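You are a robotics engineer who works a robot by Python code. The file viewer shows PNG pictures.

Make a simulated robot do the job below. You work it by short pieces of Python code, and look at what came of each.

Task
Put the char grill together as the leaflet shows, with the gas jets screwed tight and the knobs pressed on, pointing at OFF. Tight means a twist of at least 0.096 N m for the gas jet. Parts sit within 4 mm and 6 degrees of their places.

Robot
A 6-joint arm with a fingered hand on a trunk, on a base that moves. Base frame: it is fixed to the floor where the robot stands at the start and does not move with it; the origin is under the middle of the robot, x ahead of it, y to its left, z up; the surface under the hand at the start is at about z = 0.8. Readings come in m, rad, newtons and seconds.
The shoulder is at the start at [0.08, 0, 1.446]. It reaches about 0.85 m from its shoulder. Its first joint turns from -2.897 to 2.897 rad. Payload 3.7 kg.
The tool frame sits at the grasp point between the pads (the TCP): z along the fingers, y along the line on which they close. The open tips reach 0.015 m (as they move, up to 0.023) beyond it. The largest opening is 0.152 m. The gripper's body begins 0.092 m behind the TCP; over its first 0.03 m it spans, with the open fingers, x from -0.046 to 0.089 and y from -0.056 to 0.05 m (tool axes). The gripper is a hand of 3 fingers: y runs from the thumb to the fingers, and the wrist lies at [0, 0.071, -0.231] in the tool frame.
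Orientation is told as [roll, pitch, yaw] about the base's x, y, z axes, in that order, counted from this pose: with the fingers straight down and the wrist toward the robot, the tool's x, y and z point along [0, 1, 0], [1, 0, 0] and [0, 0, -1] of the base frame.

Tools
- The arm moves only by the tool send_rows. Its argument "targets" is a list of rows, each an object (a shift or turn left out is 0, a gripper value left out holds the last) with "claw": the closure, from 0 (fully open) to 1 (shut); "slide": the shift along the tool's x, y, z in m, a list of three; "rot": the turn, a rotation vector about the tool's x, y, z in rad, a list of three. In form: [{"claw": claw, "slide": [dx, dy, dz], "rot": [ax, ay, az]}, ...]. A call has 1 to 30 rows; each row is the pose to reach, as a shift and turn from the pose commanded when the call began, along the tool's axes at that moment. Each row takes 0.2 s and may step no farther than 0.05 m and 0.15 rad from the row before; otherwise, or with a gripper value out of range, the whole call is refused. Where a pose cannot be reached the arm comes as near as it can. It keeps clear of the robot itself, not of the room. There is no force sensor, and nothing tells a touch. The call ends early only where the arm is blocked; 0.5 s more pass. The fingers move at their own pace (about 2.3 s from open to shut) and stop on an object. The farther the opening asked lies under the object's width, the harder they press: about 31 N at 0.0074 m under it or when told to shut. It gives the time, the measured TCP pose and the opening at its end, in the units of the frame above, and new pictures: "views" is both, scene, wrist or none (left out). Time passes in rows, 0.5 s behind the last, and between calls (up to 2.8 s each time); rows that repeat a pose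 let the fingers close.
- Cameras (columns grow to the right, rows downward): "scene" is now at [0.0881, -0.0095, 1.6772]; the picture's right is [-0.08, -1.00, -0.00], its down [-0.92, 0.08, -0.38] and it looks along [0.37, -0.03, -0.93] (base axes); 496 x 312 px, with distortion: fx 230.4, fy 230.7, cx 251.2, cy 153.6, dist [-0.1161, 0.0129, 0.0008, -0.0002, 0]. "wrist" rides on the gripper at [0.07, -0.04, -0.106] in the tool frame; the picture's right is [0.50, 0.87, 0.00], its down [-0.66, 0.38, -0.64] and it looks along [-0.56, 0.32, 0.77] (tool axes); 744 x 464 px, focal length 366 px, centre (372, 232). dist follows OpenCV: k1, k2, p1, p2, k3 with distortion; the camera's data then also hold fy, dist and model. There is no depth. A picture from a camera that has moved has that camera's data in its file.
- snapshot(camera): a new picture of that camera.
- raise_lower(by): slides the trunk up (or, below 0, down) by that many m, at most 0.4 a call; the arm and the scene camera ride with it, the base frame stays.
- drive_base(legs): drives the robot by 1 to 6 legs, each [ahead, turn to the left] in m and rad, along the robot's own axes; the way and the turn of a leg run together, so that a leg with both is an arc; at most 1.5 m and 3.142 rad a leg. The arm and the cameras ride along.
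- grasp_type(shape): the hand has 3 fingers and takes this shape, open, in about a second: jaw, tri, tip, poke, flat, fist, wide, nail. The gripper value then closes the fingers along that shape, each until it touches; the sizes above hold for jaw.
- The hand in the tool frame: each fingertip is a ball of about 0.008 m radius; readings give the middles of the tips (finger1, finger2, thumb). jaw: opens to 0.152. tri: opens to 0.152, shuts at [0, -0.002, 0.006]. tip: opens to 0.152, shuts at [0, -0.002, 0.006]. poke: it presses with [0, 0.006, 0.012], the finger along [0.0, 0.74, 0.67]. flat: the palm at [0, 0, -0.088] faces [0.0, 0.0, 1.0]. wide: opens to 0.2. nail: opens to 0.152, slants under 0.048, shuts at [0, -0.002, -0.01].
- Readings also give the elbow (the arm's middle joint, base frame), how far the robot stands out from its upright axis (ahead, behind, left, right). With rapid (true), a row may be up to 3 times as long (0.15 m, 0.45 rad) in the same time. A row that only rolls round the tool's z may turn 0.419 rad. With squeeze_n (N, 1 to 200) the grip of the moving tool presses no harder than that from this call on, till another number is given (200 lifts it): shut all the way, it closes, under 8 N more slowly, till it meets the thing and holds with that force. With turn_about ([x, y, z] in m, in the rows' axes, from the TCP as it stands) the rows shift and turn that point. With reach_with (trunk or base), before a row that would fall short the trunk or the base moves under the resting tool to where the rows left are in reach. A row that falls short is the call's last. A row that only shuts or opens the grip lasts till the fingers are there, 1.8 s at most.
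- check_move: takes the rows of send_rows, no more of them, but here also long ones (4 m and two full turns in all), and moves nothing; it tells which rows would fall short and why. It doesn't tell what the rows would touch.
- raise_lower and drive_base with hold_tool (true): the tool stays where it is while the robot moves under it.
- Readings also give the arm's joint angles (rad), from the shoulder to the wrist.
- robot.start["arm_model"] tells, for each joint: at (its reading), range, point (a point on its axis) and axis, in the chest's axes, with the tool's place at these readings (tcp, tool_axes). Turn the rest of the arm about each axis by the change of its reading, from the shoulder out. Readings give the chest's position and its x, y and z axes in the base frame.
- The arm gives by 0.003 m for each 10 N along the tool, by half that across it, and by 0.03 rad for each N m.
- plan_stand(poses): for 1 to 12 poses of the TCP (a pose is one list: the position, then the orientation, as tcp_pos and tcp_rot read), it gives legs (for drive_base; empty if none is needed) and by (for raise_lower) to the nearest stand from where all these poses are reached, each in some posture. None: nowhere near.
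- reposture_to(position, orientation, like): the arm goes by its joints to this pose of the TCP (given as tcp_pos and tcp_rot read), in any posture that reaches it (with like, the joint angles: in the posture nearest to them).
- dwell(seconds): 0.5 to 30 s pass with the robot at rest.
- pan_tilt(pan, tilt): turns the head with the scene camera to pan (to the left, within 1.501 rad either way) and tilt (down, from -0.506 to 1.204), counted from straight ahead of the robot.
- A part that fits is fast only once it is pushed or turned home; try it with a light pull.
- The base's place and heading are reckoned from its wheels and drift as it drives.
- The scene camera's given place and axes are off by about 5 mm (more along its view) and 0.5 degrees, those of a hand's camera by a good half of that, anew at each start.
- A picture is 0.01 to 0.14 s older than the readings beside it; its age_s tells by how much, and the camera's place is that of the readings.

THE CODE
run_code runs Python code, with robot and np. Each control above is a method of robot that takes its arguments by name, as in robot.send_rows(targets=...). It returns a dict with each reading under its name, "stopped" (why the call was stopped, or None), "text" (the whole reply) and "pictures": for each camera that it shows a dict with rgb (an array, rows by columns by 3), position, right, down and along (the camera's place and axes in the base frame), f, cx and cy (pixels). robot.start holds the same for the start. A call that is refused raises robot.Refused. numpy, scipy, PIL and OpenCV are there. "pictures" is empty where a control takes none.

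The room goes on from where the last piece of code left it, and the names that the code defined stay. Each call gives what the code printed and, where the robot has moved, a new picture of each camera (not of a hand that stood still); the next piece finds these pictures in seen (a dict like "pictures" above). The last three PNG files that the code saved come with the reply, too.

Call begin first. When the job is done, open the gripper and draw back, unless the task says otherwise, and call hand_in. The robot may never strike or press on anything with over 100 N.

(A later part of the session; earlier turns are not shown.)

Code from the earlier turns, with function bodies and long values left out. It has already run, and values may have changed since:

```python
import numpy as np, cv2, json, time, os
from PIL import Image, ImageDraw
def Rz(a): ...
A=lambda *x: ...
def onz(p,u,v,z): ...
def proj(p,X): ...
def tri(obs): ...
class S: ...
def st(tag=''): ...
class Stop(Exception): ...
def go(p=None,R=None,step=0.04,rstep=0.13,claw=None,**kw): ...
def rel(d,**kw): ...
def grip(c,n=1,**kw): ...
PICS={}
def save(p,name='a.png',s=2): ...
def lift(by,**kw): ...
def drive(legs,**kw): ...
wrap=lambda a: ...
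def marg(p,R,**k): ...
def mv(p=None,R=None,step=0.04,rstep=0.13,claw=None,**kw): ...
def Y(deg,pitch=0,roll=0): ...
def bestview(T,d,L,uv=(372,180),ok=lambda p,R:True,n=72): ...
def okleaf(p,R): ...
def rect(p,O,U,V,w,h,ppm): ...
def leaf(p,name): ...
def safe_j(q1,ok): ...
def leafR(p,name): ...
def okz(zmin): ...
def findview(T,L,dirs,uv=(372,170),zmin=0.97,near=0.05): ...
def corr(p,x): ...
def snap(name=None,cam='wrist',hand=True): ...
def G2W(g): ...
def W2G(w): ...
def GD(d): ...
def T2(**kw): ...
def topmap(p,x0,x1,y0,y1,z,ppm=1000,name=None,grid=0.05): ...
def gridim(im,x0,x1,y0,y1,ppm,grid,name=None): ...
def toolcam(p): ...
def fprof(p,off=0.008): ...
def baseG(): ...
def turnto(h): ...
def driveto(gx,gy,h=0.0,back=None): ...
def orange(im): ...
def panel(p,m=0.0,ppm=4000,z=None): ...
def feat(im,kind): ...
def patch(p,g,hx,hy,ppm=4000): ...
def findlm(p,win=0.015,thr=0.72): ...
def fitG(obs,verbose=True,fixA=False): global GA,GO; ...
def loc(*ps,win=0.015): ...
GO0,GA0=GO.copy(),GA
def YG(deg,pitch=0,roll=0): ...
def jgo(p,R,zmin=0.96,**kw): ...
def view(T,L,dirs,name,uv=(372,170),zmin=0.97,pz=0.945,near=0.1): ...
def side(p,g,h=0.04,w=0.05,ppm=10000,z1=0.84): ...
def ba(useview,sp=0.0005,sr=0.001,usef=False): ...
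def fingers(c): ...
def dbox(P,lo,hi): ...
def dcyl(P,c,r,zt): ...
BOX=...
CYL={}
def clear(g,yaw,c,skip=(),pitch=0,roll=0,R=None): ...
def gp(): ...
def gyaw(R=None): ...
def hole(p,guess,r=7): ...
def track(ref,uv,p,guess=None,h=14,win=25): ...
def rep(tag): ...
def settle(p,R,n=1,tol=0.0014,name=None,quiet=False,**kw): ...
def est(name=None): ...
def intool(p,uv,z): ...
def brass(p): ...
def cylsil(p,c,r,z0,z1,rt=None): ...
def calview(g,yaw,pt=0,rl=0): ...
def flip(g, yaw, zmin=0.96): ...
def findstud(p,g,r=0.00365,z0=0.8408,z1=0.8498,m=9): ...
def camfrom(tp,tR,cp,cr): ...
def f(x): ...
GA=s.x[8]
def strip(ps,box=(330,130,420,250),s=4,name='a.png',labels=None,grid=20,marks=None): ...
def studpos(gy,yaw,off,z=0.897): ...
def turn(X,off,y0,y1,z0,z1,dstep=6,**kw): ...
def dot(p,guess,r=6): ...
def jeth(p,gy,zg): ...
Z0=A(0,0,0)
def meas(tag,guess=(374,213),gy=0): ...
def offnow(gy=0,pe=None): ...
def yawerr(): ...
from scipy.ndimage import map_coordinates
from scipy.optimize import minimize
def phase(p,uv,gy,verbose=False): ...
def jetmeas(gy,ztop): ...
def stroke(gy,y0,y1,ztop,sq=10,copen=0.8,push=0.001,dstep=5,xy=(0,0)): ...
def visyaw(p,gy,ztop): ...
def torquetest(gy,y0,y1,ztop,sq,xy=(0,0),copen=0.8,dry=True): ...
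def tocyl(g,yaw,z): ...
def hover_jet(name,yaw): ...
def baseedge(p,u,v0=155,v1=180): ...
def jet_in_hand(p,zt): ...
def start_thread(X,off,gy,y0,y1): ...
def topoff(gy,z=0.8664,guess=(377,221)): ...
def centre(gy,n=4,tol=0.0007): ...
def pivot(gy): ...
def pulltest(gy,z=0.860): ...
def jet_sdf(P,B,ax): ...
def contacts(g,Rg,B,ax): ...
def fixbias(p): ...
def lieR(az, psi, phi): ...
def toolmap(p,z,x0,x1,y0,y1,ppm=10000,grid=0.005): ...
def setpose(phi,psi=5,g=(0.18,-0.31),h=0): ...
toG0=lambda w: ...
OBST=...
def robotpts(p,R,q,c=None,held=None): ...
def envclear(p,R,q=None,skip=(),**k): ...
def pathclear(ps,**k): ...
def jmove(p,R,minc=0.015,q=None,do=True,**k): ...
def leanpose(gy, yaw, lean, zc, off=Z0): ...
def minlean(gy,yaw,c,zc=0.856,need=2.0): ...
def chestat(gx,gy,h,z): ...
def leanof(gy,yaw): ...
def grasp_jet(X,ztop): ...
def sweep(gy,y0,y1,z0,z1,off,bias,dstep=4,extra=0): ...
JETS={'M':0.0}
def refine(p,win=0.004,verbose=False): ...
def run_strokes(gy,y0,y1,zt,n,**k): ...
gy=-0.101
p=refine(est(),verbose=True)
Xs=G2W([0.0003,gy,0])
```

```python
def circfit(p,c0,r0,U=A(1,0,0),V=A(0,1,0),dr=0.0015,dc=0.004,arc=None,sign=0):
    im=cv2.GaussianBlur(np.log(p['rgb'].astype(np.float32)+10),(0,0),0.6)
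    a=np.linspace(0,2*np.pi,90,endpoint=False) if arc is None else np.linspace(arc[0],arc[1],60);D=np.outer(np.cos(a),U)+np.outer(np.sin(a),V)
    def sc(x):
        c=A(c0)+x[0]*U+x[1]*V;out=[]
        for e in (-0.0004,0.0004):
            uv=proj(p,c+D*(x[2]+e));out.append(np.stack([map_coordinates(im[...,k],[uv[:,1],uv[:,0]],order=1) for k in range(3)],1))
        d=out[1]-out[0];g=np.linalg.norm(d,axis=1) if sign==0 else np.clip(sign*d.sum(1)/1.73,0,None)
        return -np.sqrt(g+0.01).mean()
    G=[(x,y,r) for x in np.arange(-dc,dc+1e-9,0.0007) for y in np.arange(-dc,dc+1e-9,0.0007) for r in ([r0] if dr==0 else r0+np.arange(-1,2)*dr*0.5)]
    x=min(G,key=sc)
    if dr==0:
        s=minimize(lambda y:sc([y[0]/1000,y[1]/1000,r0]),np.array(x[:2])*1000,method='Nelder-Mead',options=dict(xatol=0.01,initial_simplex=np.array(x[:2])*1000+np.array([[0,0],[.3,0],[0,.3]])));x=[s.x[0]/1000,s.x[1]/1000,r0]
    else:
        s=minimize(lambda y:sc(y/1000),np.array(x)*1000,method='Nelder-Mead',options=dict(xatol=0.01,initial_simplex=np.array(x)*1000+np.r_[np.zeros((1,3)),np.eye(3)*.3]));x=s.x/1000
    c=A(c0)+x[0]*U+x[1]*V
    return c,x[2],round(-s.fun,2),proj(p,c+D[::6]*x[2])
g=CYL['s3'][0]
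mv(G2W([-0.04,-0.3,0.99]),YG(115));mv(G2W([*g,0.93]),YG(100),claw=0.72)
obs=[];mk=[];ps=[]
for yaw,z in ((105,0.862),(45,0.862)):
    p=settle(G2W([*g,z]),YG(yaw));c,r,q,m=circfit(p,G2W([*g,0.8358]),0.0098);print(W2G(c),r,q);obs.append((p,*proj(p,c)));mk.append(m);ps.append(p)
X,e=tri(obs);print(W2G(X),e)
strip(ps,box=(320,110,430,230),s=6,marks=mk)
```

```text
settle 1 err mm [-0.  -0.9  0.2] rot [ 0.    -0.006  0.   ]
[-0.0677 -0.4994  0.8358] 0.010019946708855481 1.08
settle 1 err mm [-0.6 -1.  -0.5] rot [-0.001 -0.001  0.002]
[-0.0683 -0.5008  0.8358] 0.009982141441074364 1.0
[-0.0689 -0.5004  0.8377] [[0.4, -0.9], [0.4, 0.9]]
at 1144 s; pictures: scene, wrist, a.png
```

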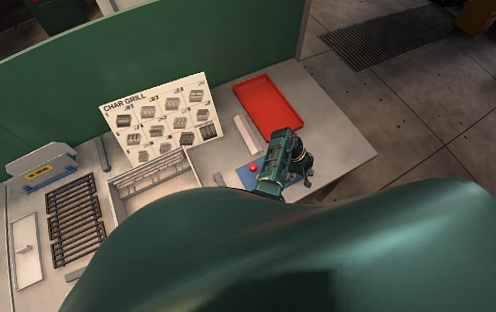

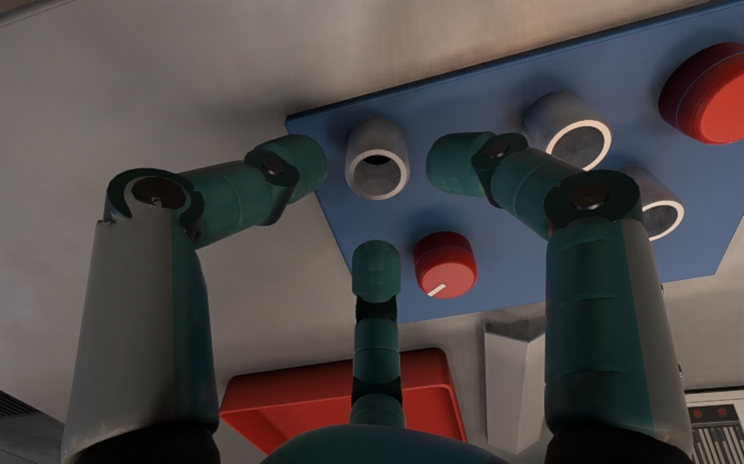

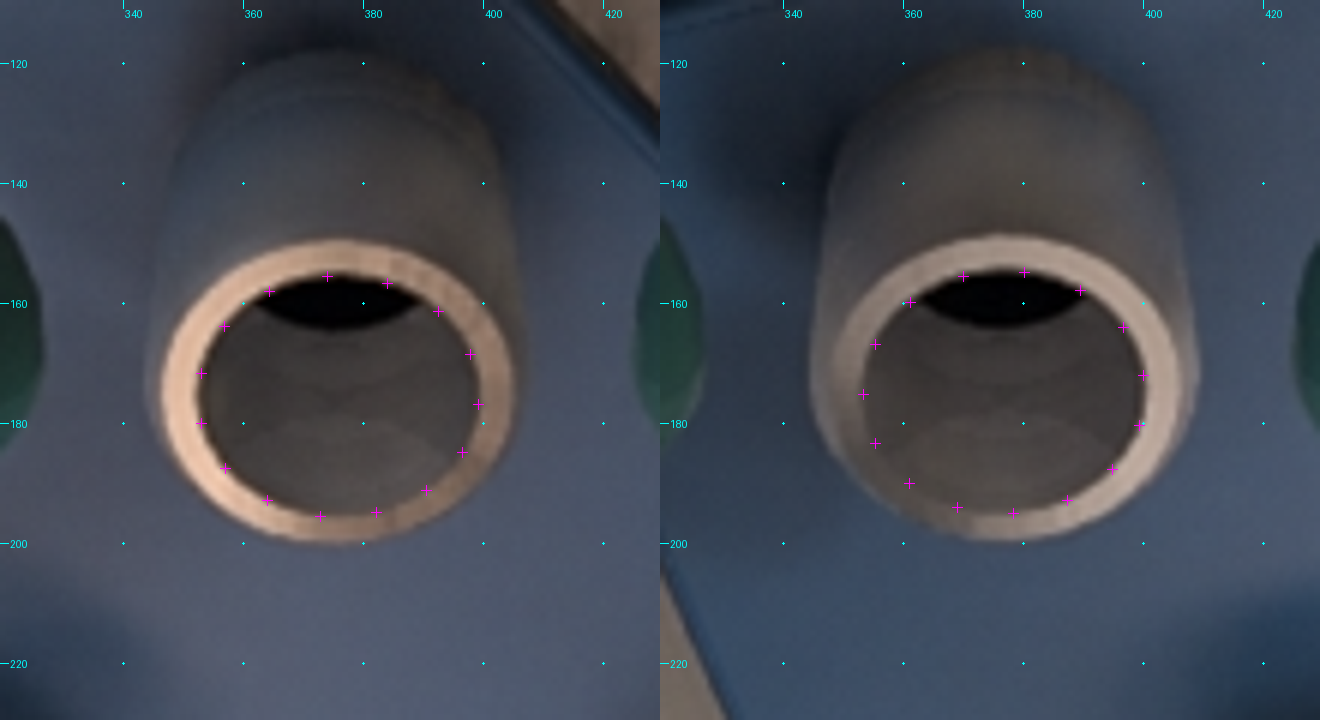

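```python
ZSH=0.8365
def pick_shutter(name,yaw,c=0.73):
    g=CYL[name][0];p=settle(G2W([*g,0.858]),YG(yaw),claw=c);X,r,q,m=circfit(p,G2W([*g,ZSH]),0.0099,dr=0);print('shutter at',W2G(X),q)
    settle(A(X[0],X[1],ZSH-0.005),YG(yaw),step=0.006);grip(1.0,4,squeeze_n=10);p=est();zt=S.pe[2]-ZSH
    rel([0,0,0.035],step=0.008);del CYL[name];print('w',S.w,'zt',zt);return zt
def shutter_in_hand(p,zt):
    c,r,q,m=circfit(toolcam(p),A(0,0,zt),0.0099,dr=0);print('in hand',(c*1000).round(1),q);return c*A(1,1,0),m
def place_shutter(gy,yaw,zt):
    R=YG(yaw);p=est();off,m=shutter_in_hand(p,zt)
    zc=0.8408+0.028+zt
    tgt=G2W([0.0003,gy,0]);mv(tgt+A(0,0,zc+0.05)-R@off,R,step=0.02);p=refine(est(),verbose=True);off,m=shutter_in_hand(p,zt)
    uv,q=dot(p,proj(p,G2W([0.0003,gy,0.8626])),7);print('jet seen',(W2G(onz(p,*uv,0.8626))*1000).round(1),q,'err',(Rz(-GA)@(p['tp']-S.pc)*1000).round(1));fixbias(p);ps=[p]
    for dz in (0.024,0.014,0.005,0.0):
        mv(tgt+A(0,0,zc+dz)-R@off,R,step=0.005);p=refine(est());e=Rz(-GA)@(p['tp']-S.pc)*1000;o2,m=shutter_in_hand(p,zt);print(dz,'err',e.round(1));ps.append(p)
        if e[2]>2.5 or np.linalg.norm(o2-off)>0.003: strip(ps,box=(320,120,430,260),s=3.4);raise Stop('does not go down')
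    return ps
mv(G2W([*CYL['s3'][0],0.862]),YG(90));zt=pick_shutter('s3',90)
mv(G2W([-0.06,-0.48,0.95]),YG(95));mv(G2W([0,-0.25,1.0]),YG(120));mv(G2W([0,0.03,1.0]),YG(145));mv(G2W([0,0.07,0.945]),YG(120));mv(G2W([0,0.095,0.915]),YG(102))
ps=place_shutter(0.101,99,zt);strip(ps,box=(320,120,430,260),s=3.4)
```

```text
settle 0 err mm [-0.8 -0.1  1. ] rot [ 0.001 -0.001 -0.005]
shutter at [-0.0678 -0.4998  0.8365] 1.07
settle 0 err mm [-0.9 -0.3  0.3] rot [ 0.002 -0.001 -0.004]
w 0.0228 zt -0.004675934028448792
in hand [-0.9  1.3 -4.7] 1.17
in hand [-0.9  1.3 -4.7] 1.15
jet seen [  2.  103.9 862.6] 0.99 err [-0.5  0.1  0.6]
in hand [-0.9  1.3 -4.7] 1.13
0.024 err [-1.1 -0.2  0.1]
in hand [-0.6  1.2 -4.7] 1.25
0.014 err [-0.6 -0.1  0.1]
in hand [-0.3  1.2 -4.7] 1.27
0.005 err [-0.4 -0.2 -0.1]
in hand [-0.5  1.3 -4.7] 1.3
0.0 err [0.3 1.  0.1]
at 1163 s; pictures: scene, wrist, a.png
```

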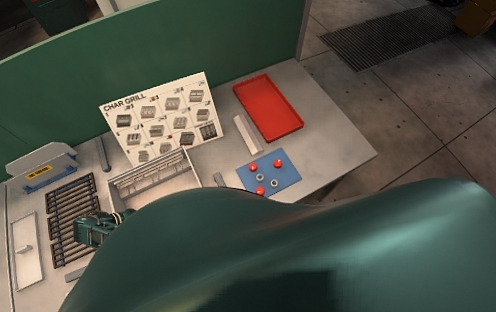

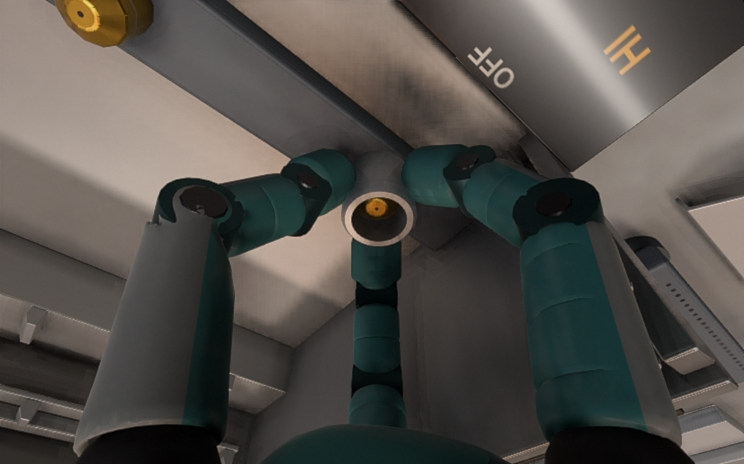

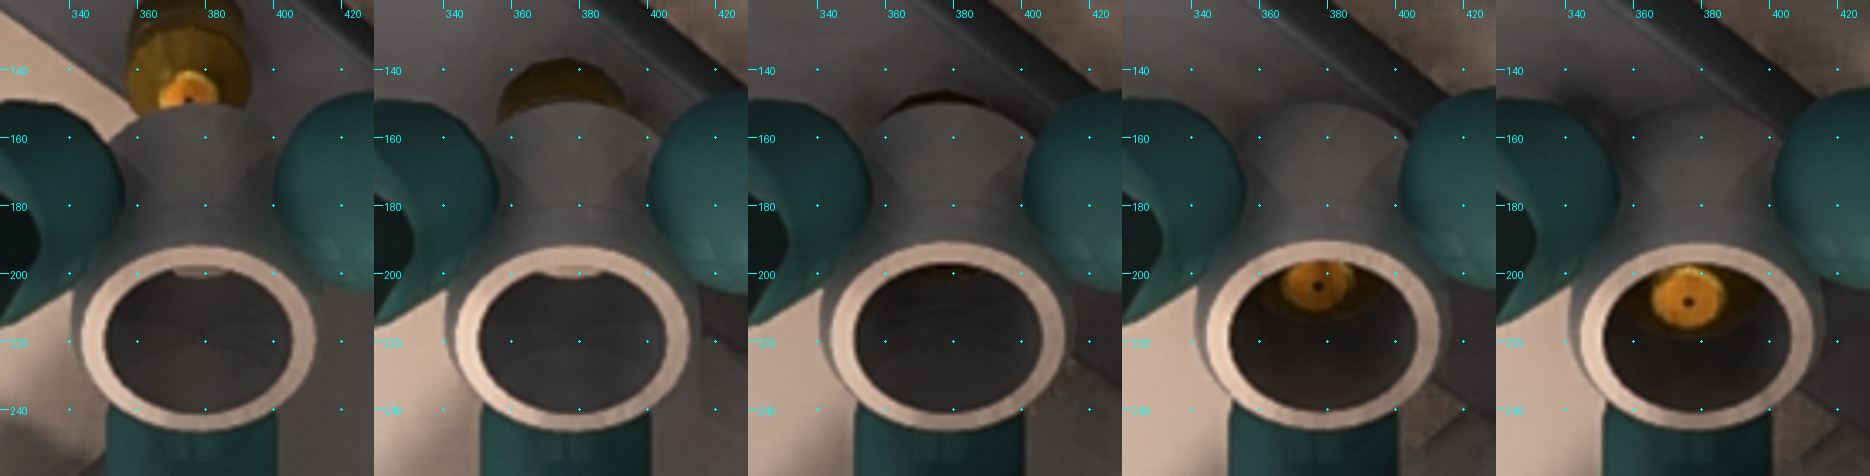

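```python
def seat_release(copen,push=0.003):
    p0=S.pc.copy();go(p0-A(0,0,push));p=refine(est());print('pressed: cmd %.1f tool %.1f'%(S.pc[2]*1000,p['tp'][2]*1000))
    go(p0);grip(copen,2);return refine(est())
def ringat(p,gy,z=0.8688):
    c,r,q,m=circfit(p,G2W([0.0003,gy,z]),0.0099,dr=0);print('ring at',(W2G(c)*1000).round(1),q)
pa=seat_release(0.74);ringat(pa,0.101)
mv(G2W([0,0.101,0.905]),YG(100),step=0.012);mv(G2W([0,0.07,0.935]),YG(118));mv(G2W([0,0.03,1.0]),YG(145))
mv(G2W([0,-0.25,1.0]),YG(120));mv(G2W([*CYL['s2'][0],0.95]),YG(100));mv(G2W([*CYL['s2'][0],0.88]),YG(67))
zt=pick_shutter('s2',67)
mv(G2W([-0.06,-0.418,0.95]),YG(98));mv(G2W([0,-0.25,1.0]),YG(120));mv(G2W([0,0,1.0]),YG(140));mv(G2W([0,0,0.94]),YG(130))
ps=place_shutter(0,130,zt);pb=seat_release(0.72);ringat(pb,0)
strip([pa,pb],box=(320,120,430,260),s=4)
```

```text
pressed: cmd 861.1 tool 863.0
ring at [ -0.1 100.7 868.8] 1.36
settle 0 err mm [ 0.3  0.8 -0.2] rot [-0.002 -0.006  0.001]
shutter at [-0.0599 -0.4184  0.8365] 1.1
settle 0 err mm [ 0.6  0.5 -0. ] rot [ 0.001 -0.004  0.001]
w 0.0232 zt -0.005130478443941877
in hand [ 1.1 -0.  -5.1] 1.06
refine n 3 [-0.9  1.3  0. ]
in hand [ 1.   0.  -5.1] 1.08
jet seen [  0.3   0.  862.6] 0.67 err [-1.2  3.1 -0.9]
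in hand [ 1.1 -0.1 -5.1] 1.12
0.024 err [ 0.6 -0.7 -0.2]
in hand [ 1.   0.  -5.1] 1.26
0.014 err [-0.  -1.9  0.6]
in hand [ 1.1 -0.1 -5.1] 1.18
0.005 err [ 0.2 -1.   0.1]
in hand [ 0.8  0.2 -5.1] 1.26
0.0 err [ 0.2 -0.8  2.1]
pressed: cmd 860.7 tool 865.0
ring at [  1.    0.9 868.8] 1.29
at 1192 s; pictures: scene, wrist, a.png
```

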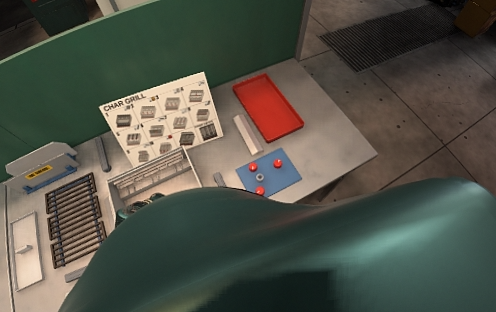

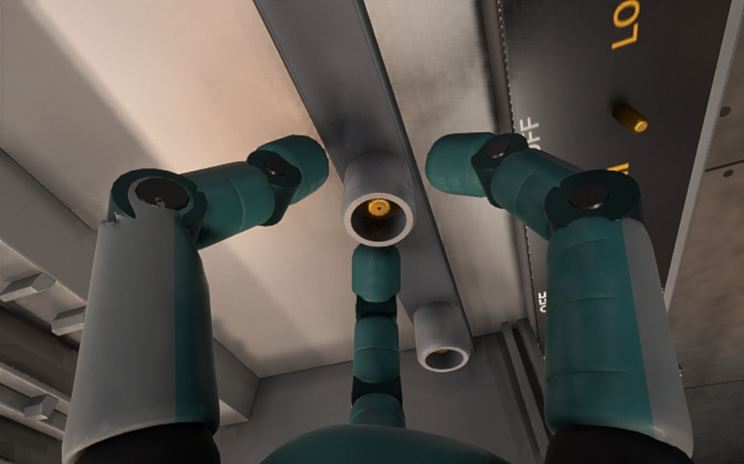

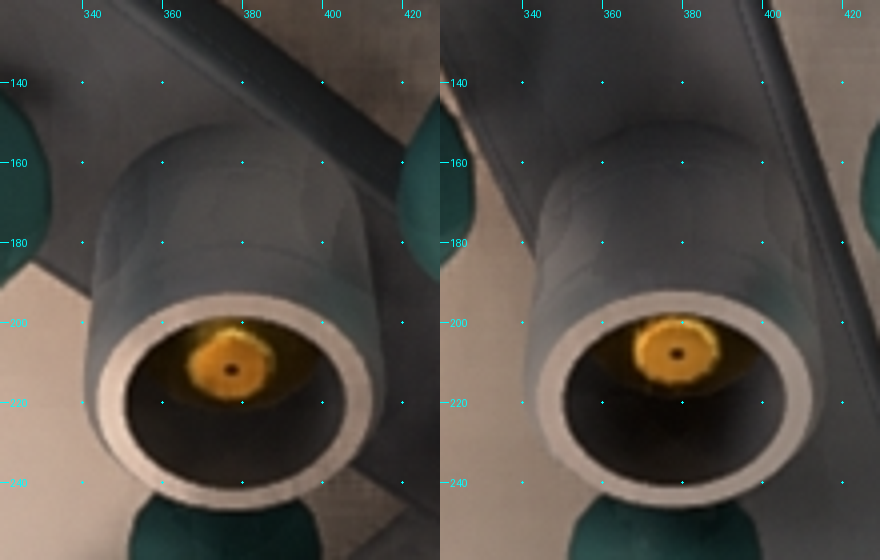

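```python
mv(G2W([0,0,0.91]),step=0.012);mv(G2W([0,0,1.0]),YG(140));mv(G2W([0,-0.25,1.0]),YG(125))
g=A(*CYL['s1'][0],0.8325);print([(y,float(clear(g,y,0.73,['s1'])[0]),round(float(marg(G2W(g),YG(y))),1)) for y in range(100,140,5)])
mv(G2W([*CYL['s1'][0],0.97]),YG(120));mv(G2W([*CYL['s1'][0],0.88]),YG(128))
zt=pick_shutter('s1',128)
mv(G2W([-0.01,-0.38,0.97]),YG(120));mv(G2W([0,-0.25,1.0]),YG(125));mv(G2W([0,-0.101,1.0]),YG(140));mv(G2W([0,-0.101,0.94]),YG(141))
p=est();off,m=shutter_in_hand(p,zt)
```

```text
[(100, -4.9, 1.0), (105, -3.9, 0.9), (110, -2.4, 0.8), (115, -0.5, 0.7), (120, 1.7, 0.6), (125, 4.2, 0.4), (130, 6.9, 0.3), (135, 9.7, 0.1)]
settle 1 err mm [ 1.  -1.2  0.4] rot [-0.001  0.002 -0.003]
shutter at [-0.0095 -0.3802  0.8365] 1.27
settle 1 err mm [-0.1 -0.5 -0.3] rot [-0.003 -0.    -0.004]
w 0.0256 zt -0.005488220206659955
in hand [ 0.5 -0.1 -5.5] 1.02
at 1210 s; pictures: scene, wrist
```

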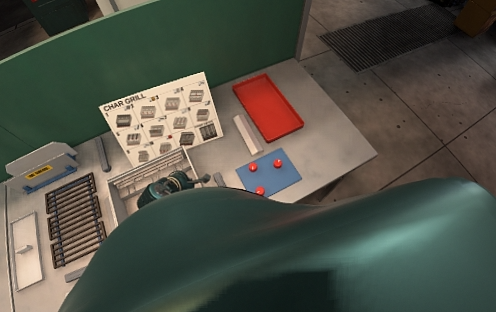

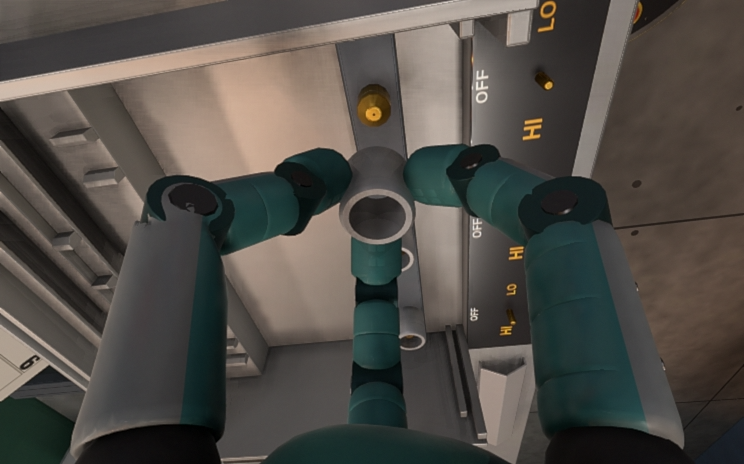

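```python
gy=-0.101;R=YG(142);zc=0.8408+0.028+zt;tgt=G2W([0.0003,gy,0])
mv(tgt+A(0,0,zc+0.05)-R@off,R,step=0.02);p=refine(est(),verbose=True);print('err',(Rz(-GA)@(p['tp']-S.pc)*1000).round(1));fixbias(p)
for dz in (0.024,0.014,0.005,0.0):
    mv(tgt+A(0,0,zc+dz)-R@off,R,step=0.005);p=refine(est());e=Rz(-GA)@(p['tp']-S.pc)*1000;print(dz,'err',e.round(1),p['nlm'])
    if e[2]>3: raise Stop('does not go down')
seat_release(0.75)
mv(G2W([0,gy,0.93]),step=0.012);mv(G2W([0,gy,0.99]),claw=0.0)
mv(G2W([-0.01,-0.05,0.99]),YG(125));pa=refine(est('sh1'),verbose=True)
mv(G2W([0.05,0.02,0.99]),YG(178));pb=refine(est('sh2'),verbose=True)
for gy in (0.101,0,-0.101):
    o=[]
    for p in (pa,pb):
        c,r,q,m=circfit(p,G2W([0.0003,gy,0.8688]),0.0099,dr=0);o.append((p,*proj(p,c)));print(gy,(W2G(c)*1000).round(1),q)
save(pa,'a.png',1.5)
```

```text
refine n 6 [-0.6  2.5 -0.1]
err [0.5 3.4 0.3]
0.024 err [ 0.2 -2.8  1.1] 3
0.014 err [ 0.  -1.3  1.2] 2
0.005 err [-0.4 -0.2 -0.6] 3
0.0 err [ 0.2 -0.9  0.7] 2
pressed: cmd 860.3 tool 862.6
refine n 6 [-0.7  1.2 -0.2]
refine n 6 [-1.   0.1 -0.1]
0.101 [ -0.  101.4 868.8] 0.79
0.101 [ -0.4 101.2 868.8] 0.91
0 [  1.3   0.9 868.8] 1.06
0 [  0.9   0.9 868.8] 1.14
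-0.101 [   0.5 -101.7  868.8] 1.26
-0.101 [  -4.3 -104.2  868.8] 0.1
at 1224 s; pictures: scene, wrist, a.png
```

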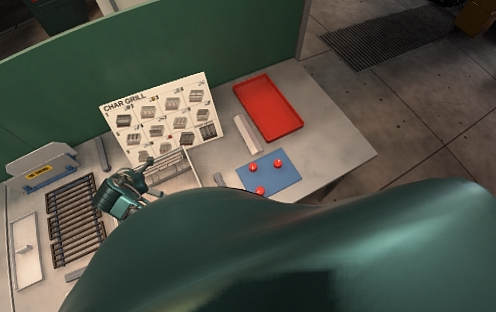

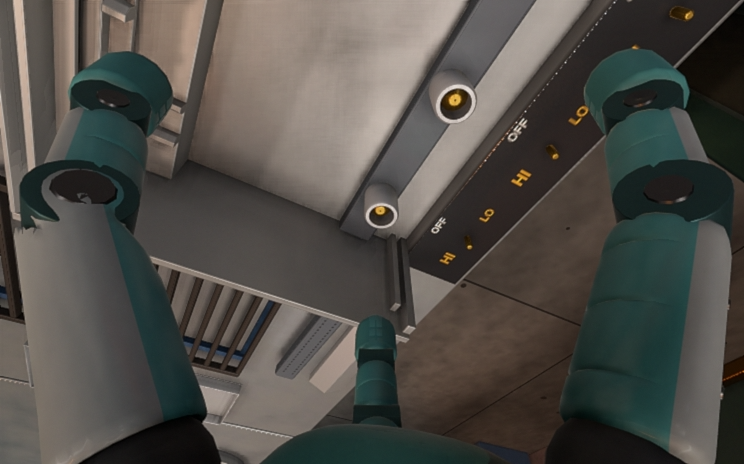

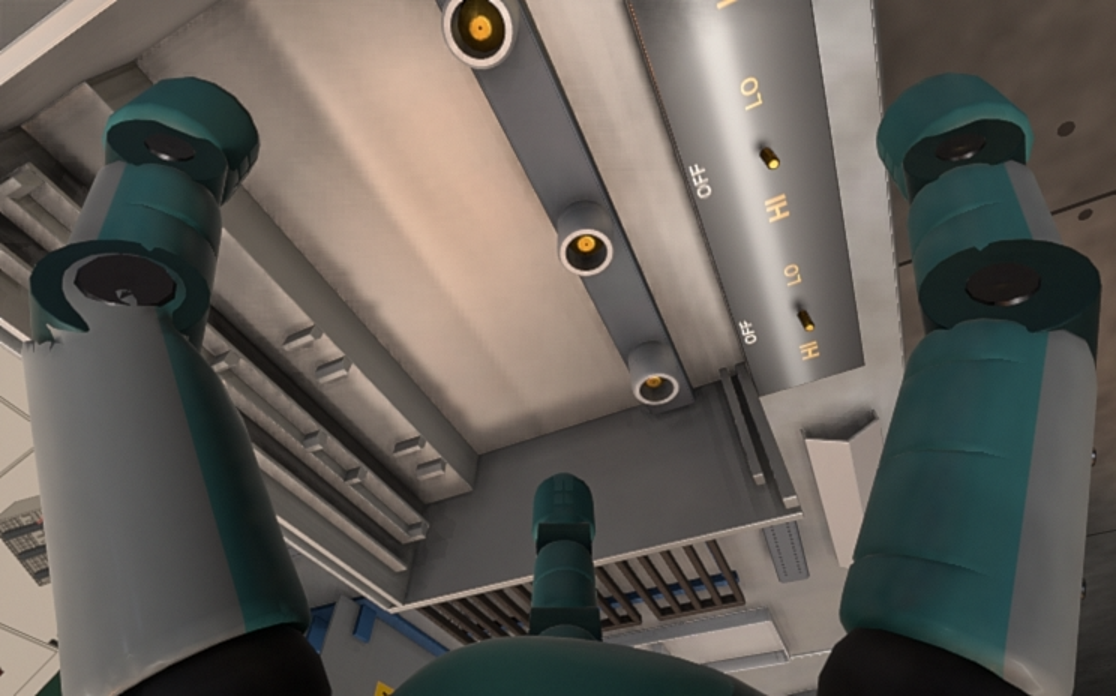

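```python
JETS={};STUDS={}
def bodypose(x,y,z,yaw):
    h=S.base[2];return A(S.base[0],S.base[1],0)+Rz(h)@A(x,y,0)+A(0,0,z),Rz(h)@Y(yaw)
def driveto(gx,gy,h=0.0,back=None):
    b=baseG();v=A(gx-b[0],gy-b[1]);L=np.linalg.norm(v);a=np.arctan2(v[1],v[0])
    if back is None: back=abs(wrap(a-h))>np.pi/2+0.05
    if L>0.01:
        turnto(wrap(a+np.pi) if back else a)
        r=drive([[float(-L if back else L),0]])
        if r.get('stopped'): raise Stop(r['stopped'])
    turnto(h);print('baseG',baseG())
mv(*bodypose(0.47,0,1.05,135))
drive([[-0.03,0]]);driveto(-0.42,0.31,0);drive([[0.055,0]]);print(baseG())
mv(G2W([-0.05,0.04,1.0]),YG(100));p1=est();loc(p1,win=0.02)
robot.pan_tilt(pan=0.0,tilt=1.0);st()
```

```text
base [ 0.0407 -0.3629  0.199 ] None
base [ 0.0453 -0.3633  1.764 ] None
base [-0.0522  0.1098  1.759 ] None
base [-0.0521  0.1076  0.116 ] None
baseG [-0.4228  0.3147 -0.0631]
base [0.0061 0.1185 0.121 ] None
[-0.3636  0.3151 -0.0581]
too few landmarks 2
 t=1242 p [ 0.3603 -0.0977  1.0006] rpy [-0.006 -0.007  1.921] w=0.1508 err(mm) [-3.4 -1.4  0.6] rot [ 0.009 -0.003 -0.003] q [ 0.68  0.05  0.    2.02 -0.4  -1.49 -2.57] stop None
at 1243 s; pictures: scene, wrist
```

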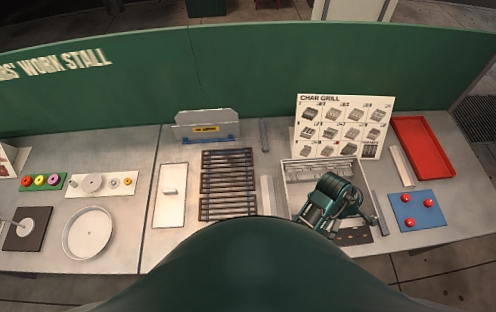

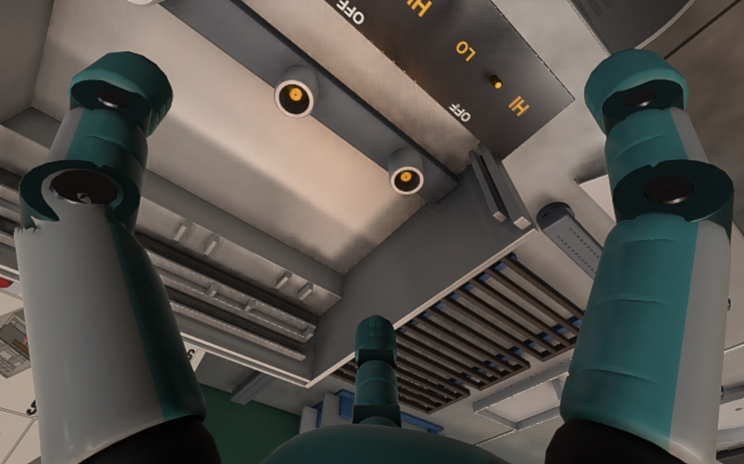

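```python
fitG([(p1,A(0,0.1013,0.8688),A(406,181)),(p1,A(0.001,0.0009,0.8688),A(294,99))])
mv(G2W([-0.03,-0.04,1.0]),YG(112));p2=est();loc(p1,p2,win=0.008);print(baseG())
```

```text
G shift mm [-14.11   1.63] deg -0.12 n 2 rms px 0.07
G shift mm [-0.42 -0.46] deg 0.36 n 8 rms px 0.48
G shift mm [0.01 0.01] deg 0.01 n 8 rms px 0.48
[-0.3484  0.3128 -0.0624]
at 1245 s; pictures: scene, wrist
```

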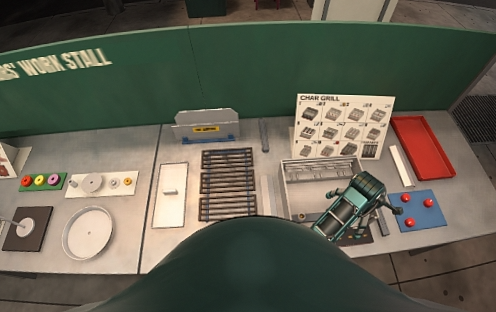

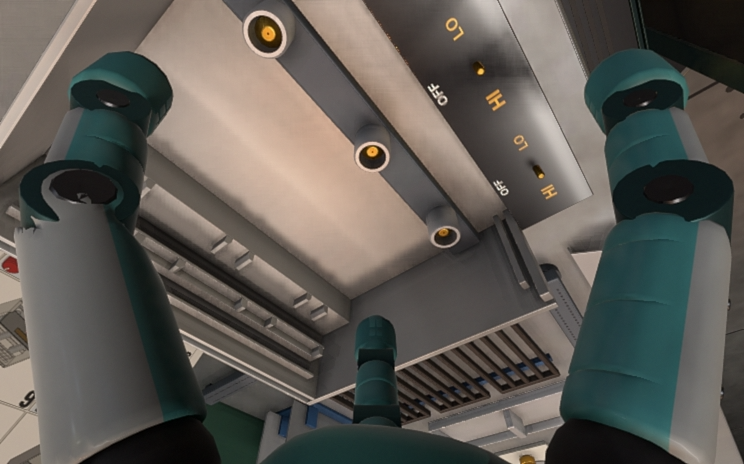

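```python
def tomo(views,O,U,V,W,w,h,ts,ppm=8000):
    # views: (pic, function from G to that picture's world); O + u*U + v*V + t*W in G
    us,vs=np.meshgrid(np.arange(int(w*ppm))/ppm,np.arange(int(h*ppm))/ppm);out=[]
    for p,f in views:
        im=np.log(p['rgb'].astype(np.float32).mean(2)+10);acc=[]
        for t in ts:
            X=f(A(O)+us.reshape(-1,1)*A(U)+vs.reshape(-1,1)*A(V)+t*A(W));uv=proj(p,X).astype(np.float32).reshape(*us.shape,2)
            acc.append(cv2.remap(im,uv[...,0],uv[...,1],cv2.INTER_CUBIC))
        a=np.mean(acc,0);gx_,gy_=np.gradient(cv2.GaussianBlur(a,(0,0),1));g=np.hypot(gx_,gy_);out.append((a,g))
    return out
def showtomo(out,O,U,V,w,h,name,ppm=8000,iu=0,iv=2):
    cols=np.array([[1,0,0],[0,1,0],[0.2,0.4,1],[1,1,0],[1,0,1]]);im=sum(np.clip(g/np.percentile(g,97),0,1)[...,None]**1.5*cols[i]*200 for i,(a,g) in enumerate(out))
    I=Image.fromarray(np.clip(im,0,255).astype(np.uint8));d=ImageDraw.Draw(I)
    for u in np.arange(0,w,0.005):
        d.text((u*ppm-8,2),'%d'%round((O[iu]+u*U[iu])*1000),fill=(255,255,255))
        for v in np.arange(0,h,0.005): d.ellipse([u*ppm-1,v*ppm-1,u*ppm+1,v*ppm+1],fill=(255,255,255))
    for v in np.arange(0,h,0.005): d.text((2,v*ppm-5),'%d'%round((O[iv]+v*V[iv])*1000),fill=(255,255,255))
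    I.save(name)
mv(G2W([0.10,0.03,1.0]),YG(105));pr1=refine(est('rear1'),verbose=True)
f0=lambda g:GO0+A(-0.0002,0.0004,0)+g@Rz(GA0).T
O_=A(0.14,0,0.945);out=tomo([(PICS['g5'],f0),(PICS['g6'],f0),(pr1,G2W),(p2,G2W)][:3],O_,[1,0,0],[0,0,-1],[0,1,0],0.085,0.125,np.linspace(0.042,0.058,9),ppm=10000)
showtomo(out,O_,[1,0,0],[0,0,-1],0.085,0.125,'a.png',ppm=10000)
```

```text
at 1247 s; pictures: scene, wrist, a.png
```

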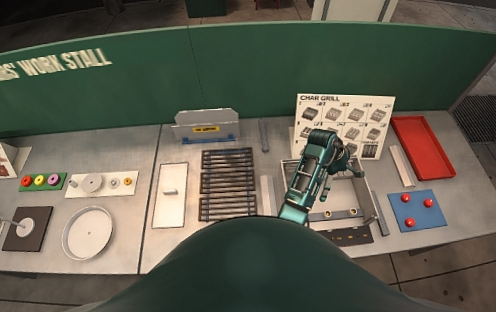

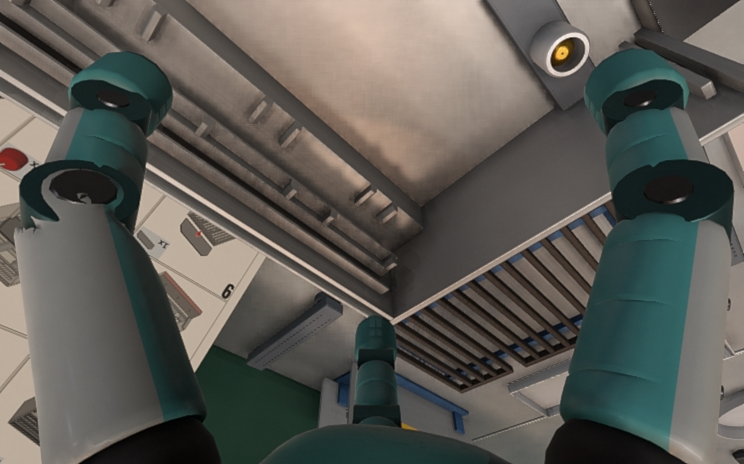

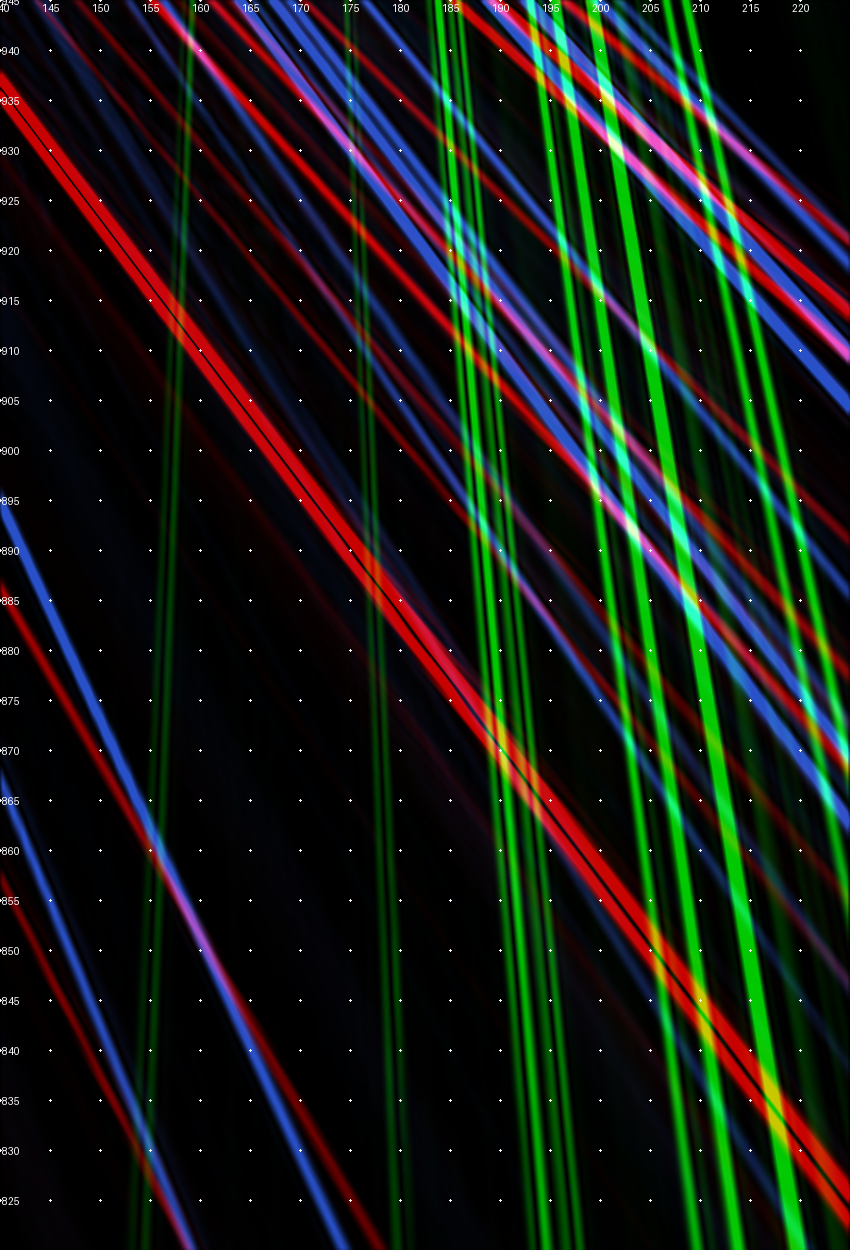

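```python
BOX['ledge']=([.155,-.152,.8],[.2,.152,.868]);del OBST['mat'];OBST['mat']=([-.08,-.5,.8],[.066,-.338,.833])
mv(G2W([0.1,0.2,1.03]),YG(125));lift(-0.07,hold_tool=True)
def view(Tg,L,dirs,name,uv=(372,170),minc=0.03,near=0.15,**k):
    best=[]
    for d in dirs:
        for x in bestview(G2W(Tg),GD(d),L,uv,n=48):
            if x[0]>0.1 and abs(x[3][4])<1.7 and envclear(x[1],x[2],x[3],**k)[0]>minc: best.append((min(x[0],0.3)-near*np.abs(x[3]-S.q).sum(),x))
        if best: break
    if not best: print('no view',name);return None
    x=max(best,key=lambda x:x[0])[1];jmove(x[1],x[2],minc=min(0.02,minc),q=x[3],**k);return est(name)
p=view([0.15,0.62,0.82],0.33,[[0.0,0.05,-1],[0.15,0.15,-1]],'t1',uv=(372,150));save(p,'a.png',1.6)
p=view([0.15,0.62,0.82],0.27,[[0.8,0.1,-1],[0.6,0.2,-1]],'t2',uv=(372,170));save(p,'b.png',1.6)
```

```text
jmove 13 clearance (0.081, 'grill')
jmove 32 clearance (0.022, 'left')
at 1260 s; pictures: scene, wrist, a.png, b.png
```

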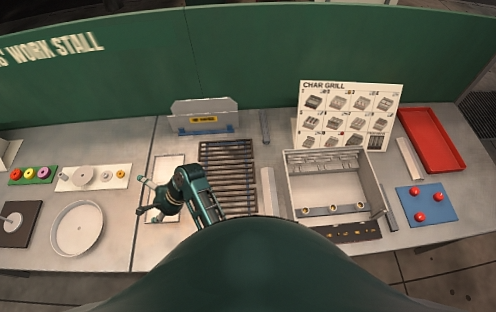

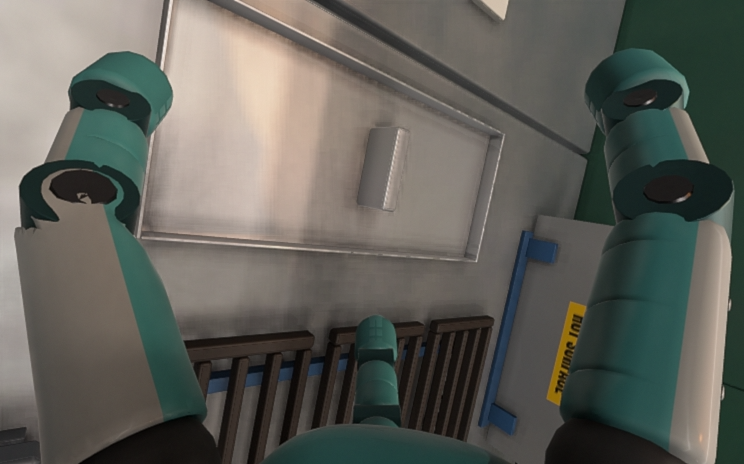

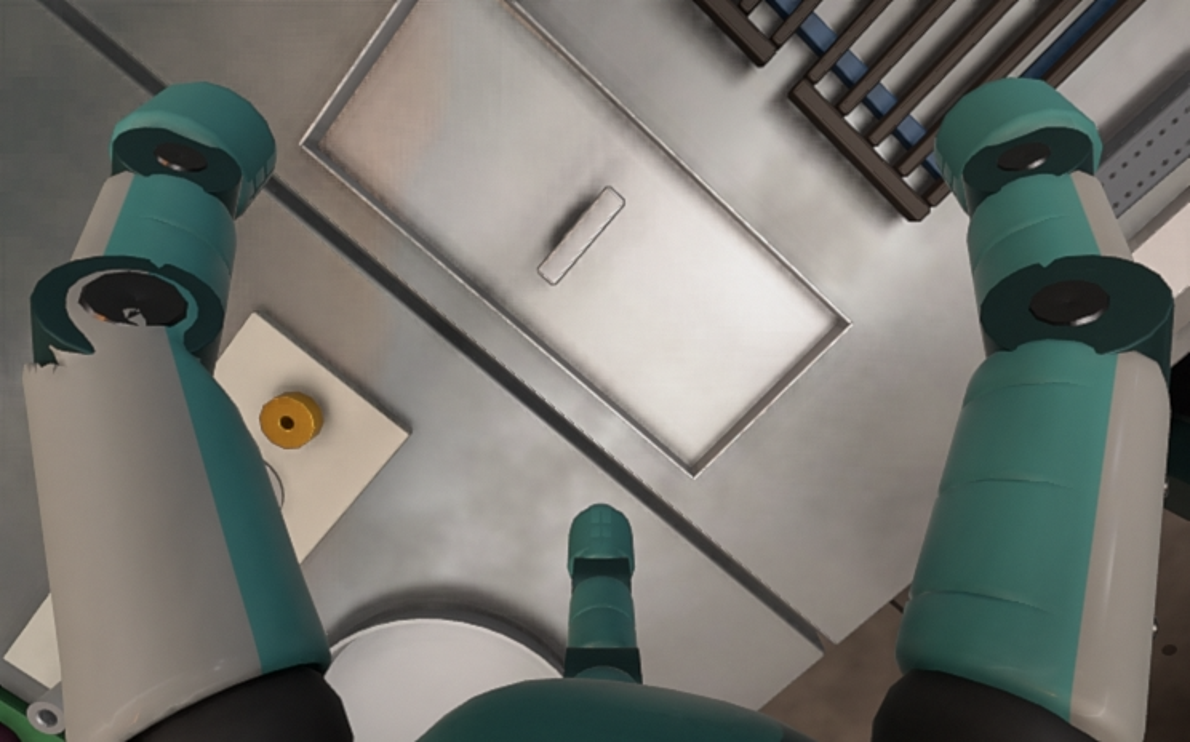

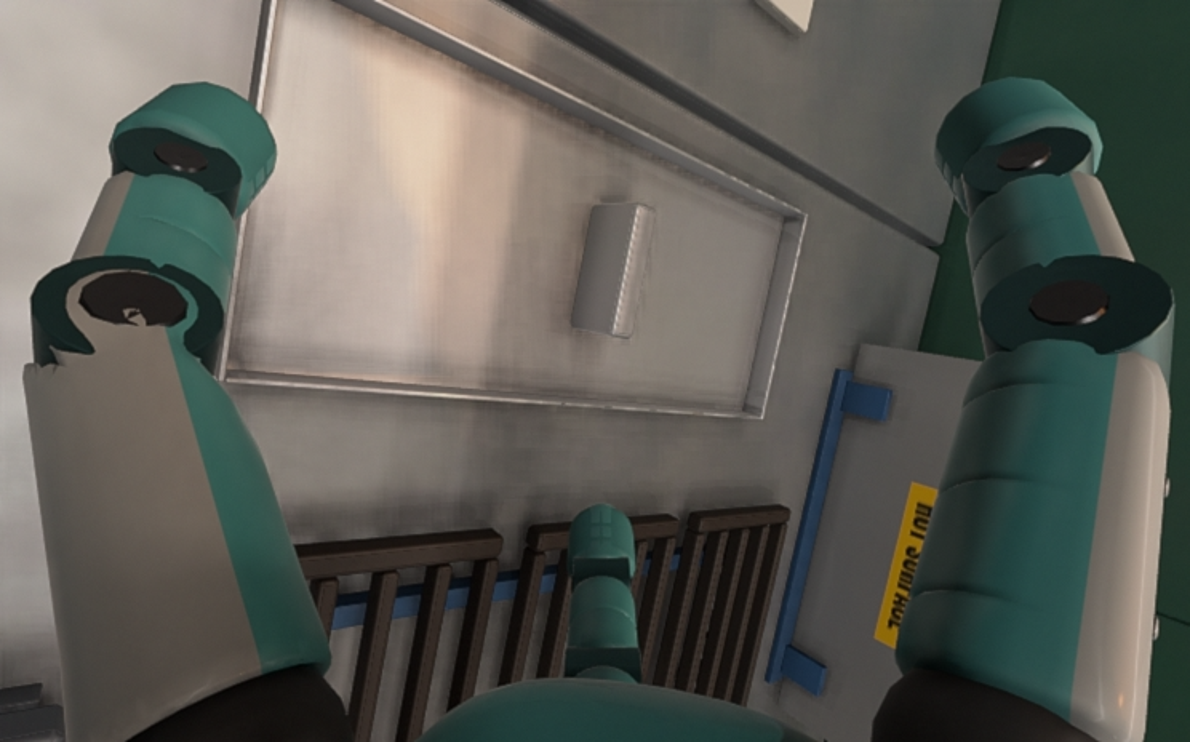

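```python
def TS(s,**kw):
    X,e=tri([(PICS[v],(x+.5)/s-.5,(y+.5)/s-.5) for v,(x,y) in kw.items()]);return (W2G(X)*1000).round(1),e
print('far left',TS(1.6,t1=(300,144),t2=(807,214)));print('near right',TS(1.6,t1=(851,324),t2=(222,381)))
print('h nl',TS(1.6,t1=(553,286),t2=(637,204)),'h fl',TS(1.6,t1=(538,271),t2=(655,207)));print('h nr',TS(1.6,t1=(625,200),t2=(613,333)),'h fr',TS(1.6,t1=(609,186),t2=(630,336)))
for z in (0.813,0.815,0.817): print(z,'near left',W2G(onz(PICS['t1'],694/1.6,477/1.6,z)),'far right',W2G(onz(PICS['t2'],763/1.6,418/1.6,z)))
a=topmap(PICS['t1'],-0.01,0.32,0.54,0.70,0.815,3500,None,0.02);b=topmap(PICS['t2'],-0.01,0.32,0.54,0.70,0.815,3500,None,0.02);Image.fromarray(np.hstack([a,b])).save('a.png')
```

```text
far left (array([304.2, 690.2, 819.5]), [[0.0, -0.1], [0.0, -0.1]])
near right (array([ 10.5, 560.9, 820.7]), [[0.4, -0.3], [0.2, -0.8]])
h nl (array([151.2, 654.2, 836.1]), [[0.4, -0.6], [0.2, -1.0]]) h fl (array([162.3, 654.7, 835.8]), [[-0.3, 0.6], [-0.2, 0.8]])
h nr (array([151.8, 596.5, 836.2]), [[-0.3, 0.4], [-0.1, 0.6]]) h fr (array([162.7, 596.7, 835.6]), [[-0.2, 0.3], [-0.1, 0.4]])
0.813 near left [0.0076 0.6906 0.813 ] far right [0.3153 0.5591 0.813 ]
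0.815 near left [0.0085 0.6901 0.815 ] far right [0.3123 0.5595 0.815 ]
0.817 near left [0.0093 0.6896 0.817 ] far right [0.3092 0.5599 0.817 ]
at 1260 s; pictures: a.png
```

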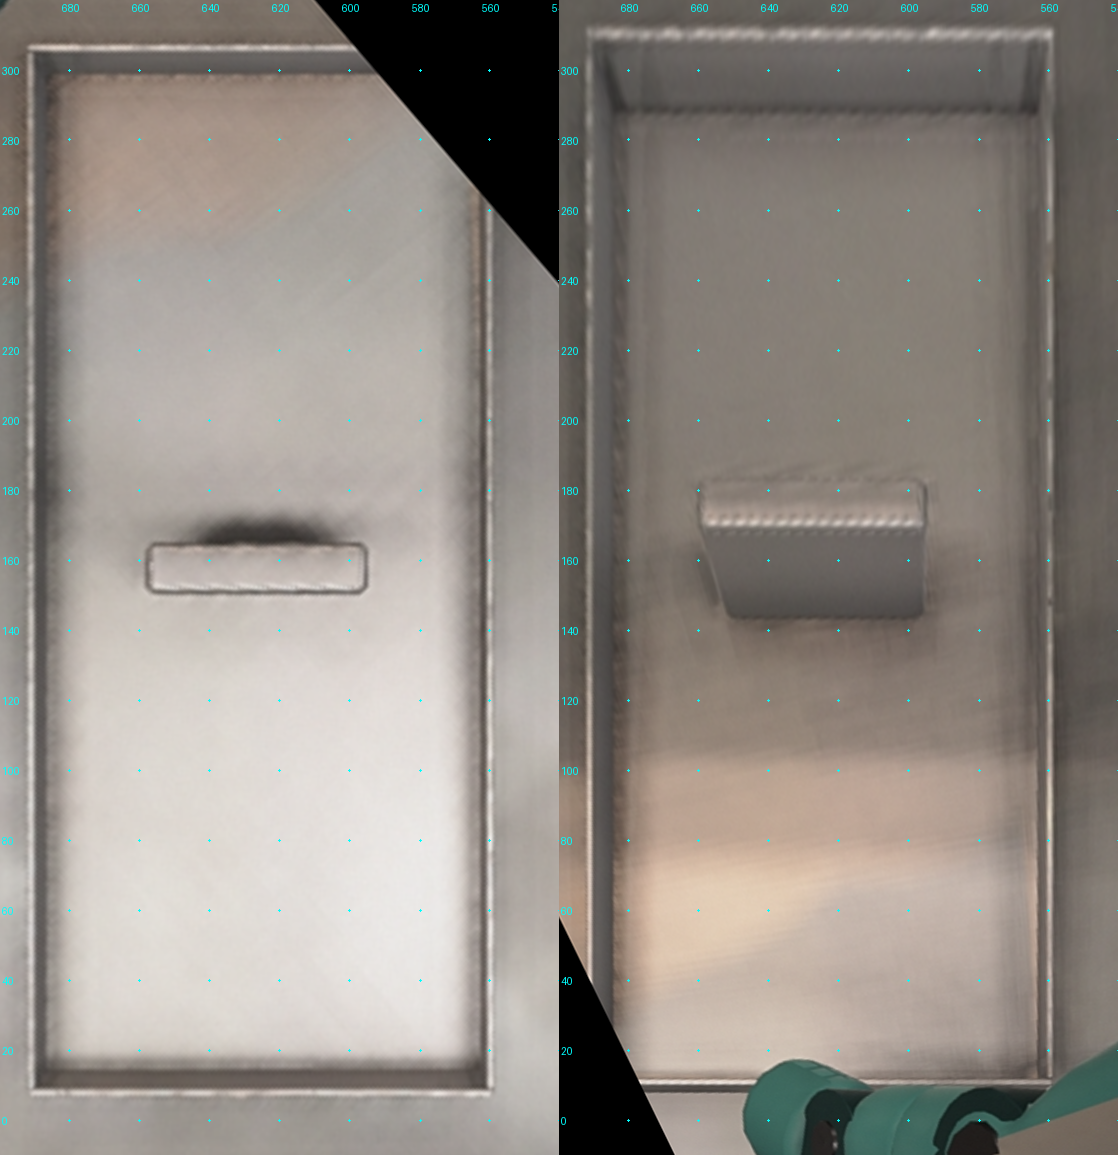

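```python
import inspect
print(gp(), S['q'], baseG())
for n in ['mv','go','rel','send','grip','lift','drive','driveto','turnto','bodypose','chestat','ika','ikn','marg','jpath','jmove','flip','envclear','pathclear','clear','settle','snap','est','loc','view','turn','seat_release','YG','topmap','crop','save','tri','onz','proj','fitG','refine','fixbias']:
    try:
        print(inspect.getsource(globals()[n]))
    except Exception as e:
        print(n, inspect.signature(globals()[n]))
print(OBST); print(BOX.keys()); print(CYL)
```

```text
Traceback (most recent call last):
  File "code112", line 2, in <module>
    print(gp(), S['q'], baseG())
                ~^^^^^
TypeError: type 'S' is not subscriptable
at 1260 s; pictures: none, as the robot has not moved
```

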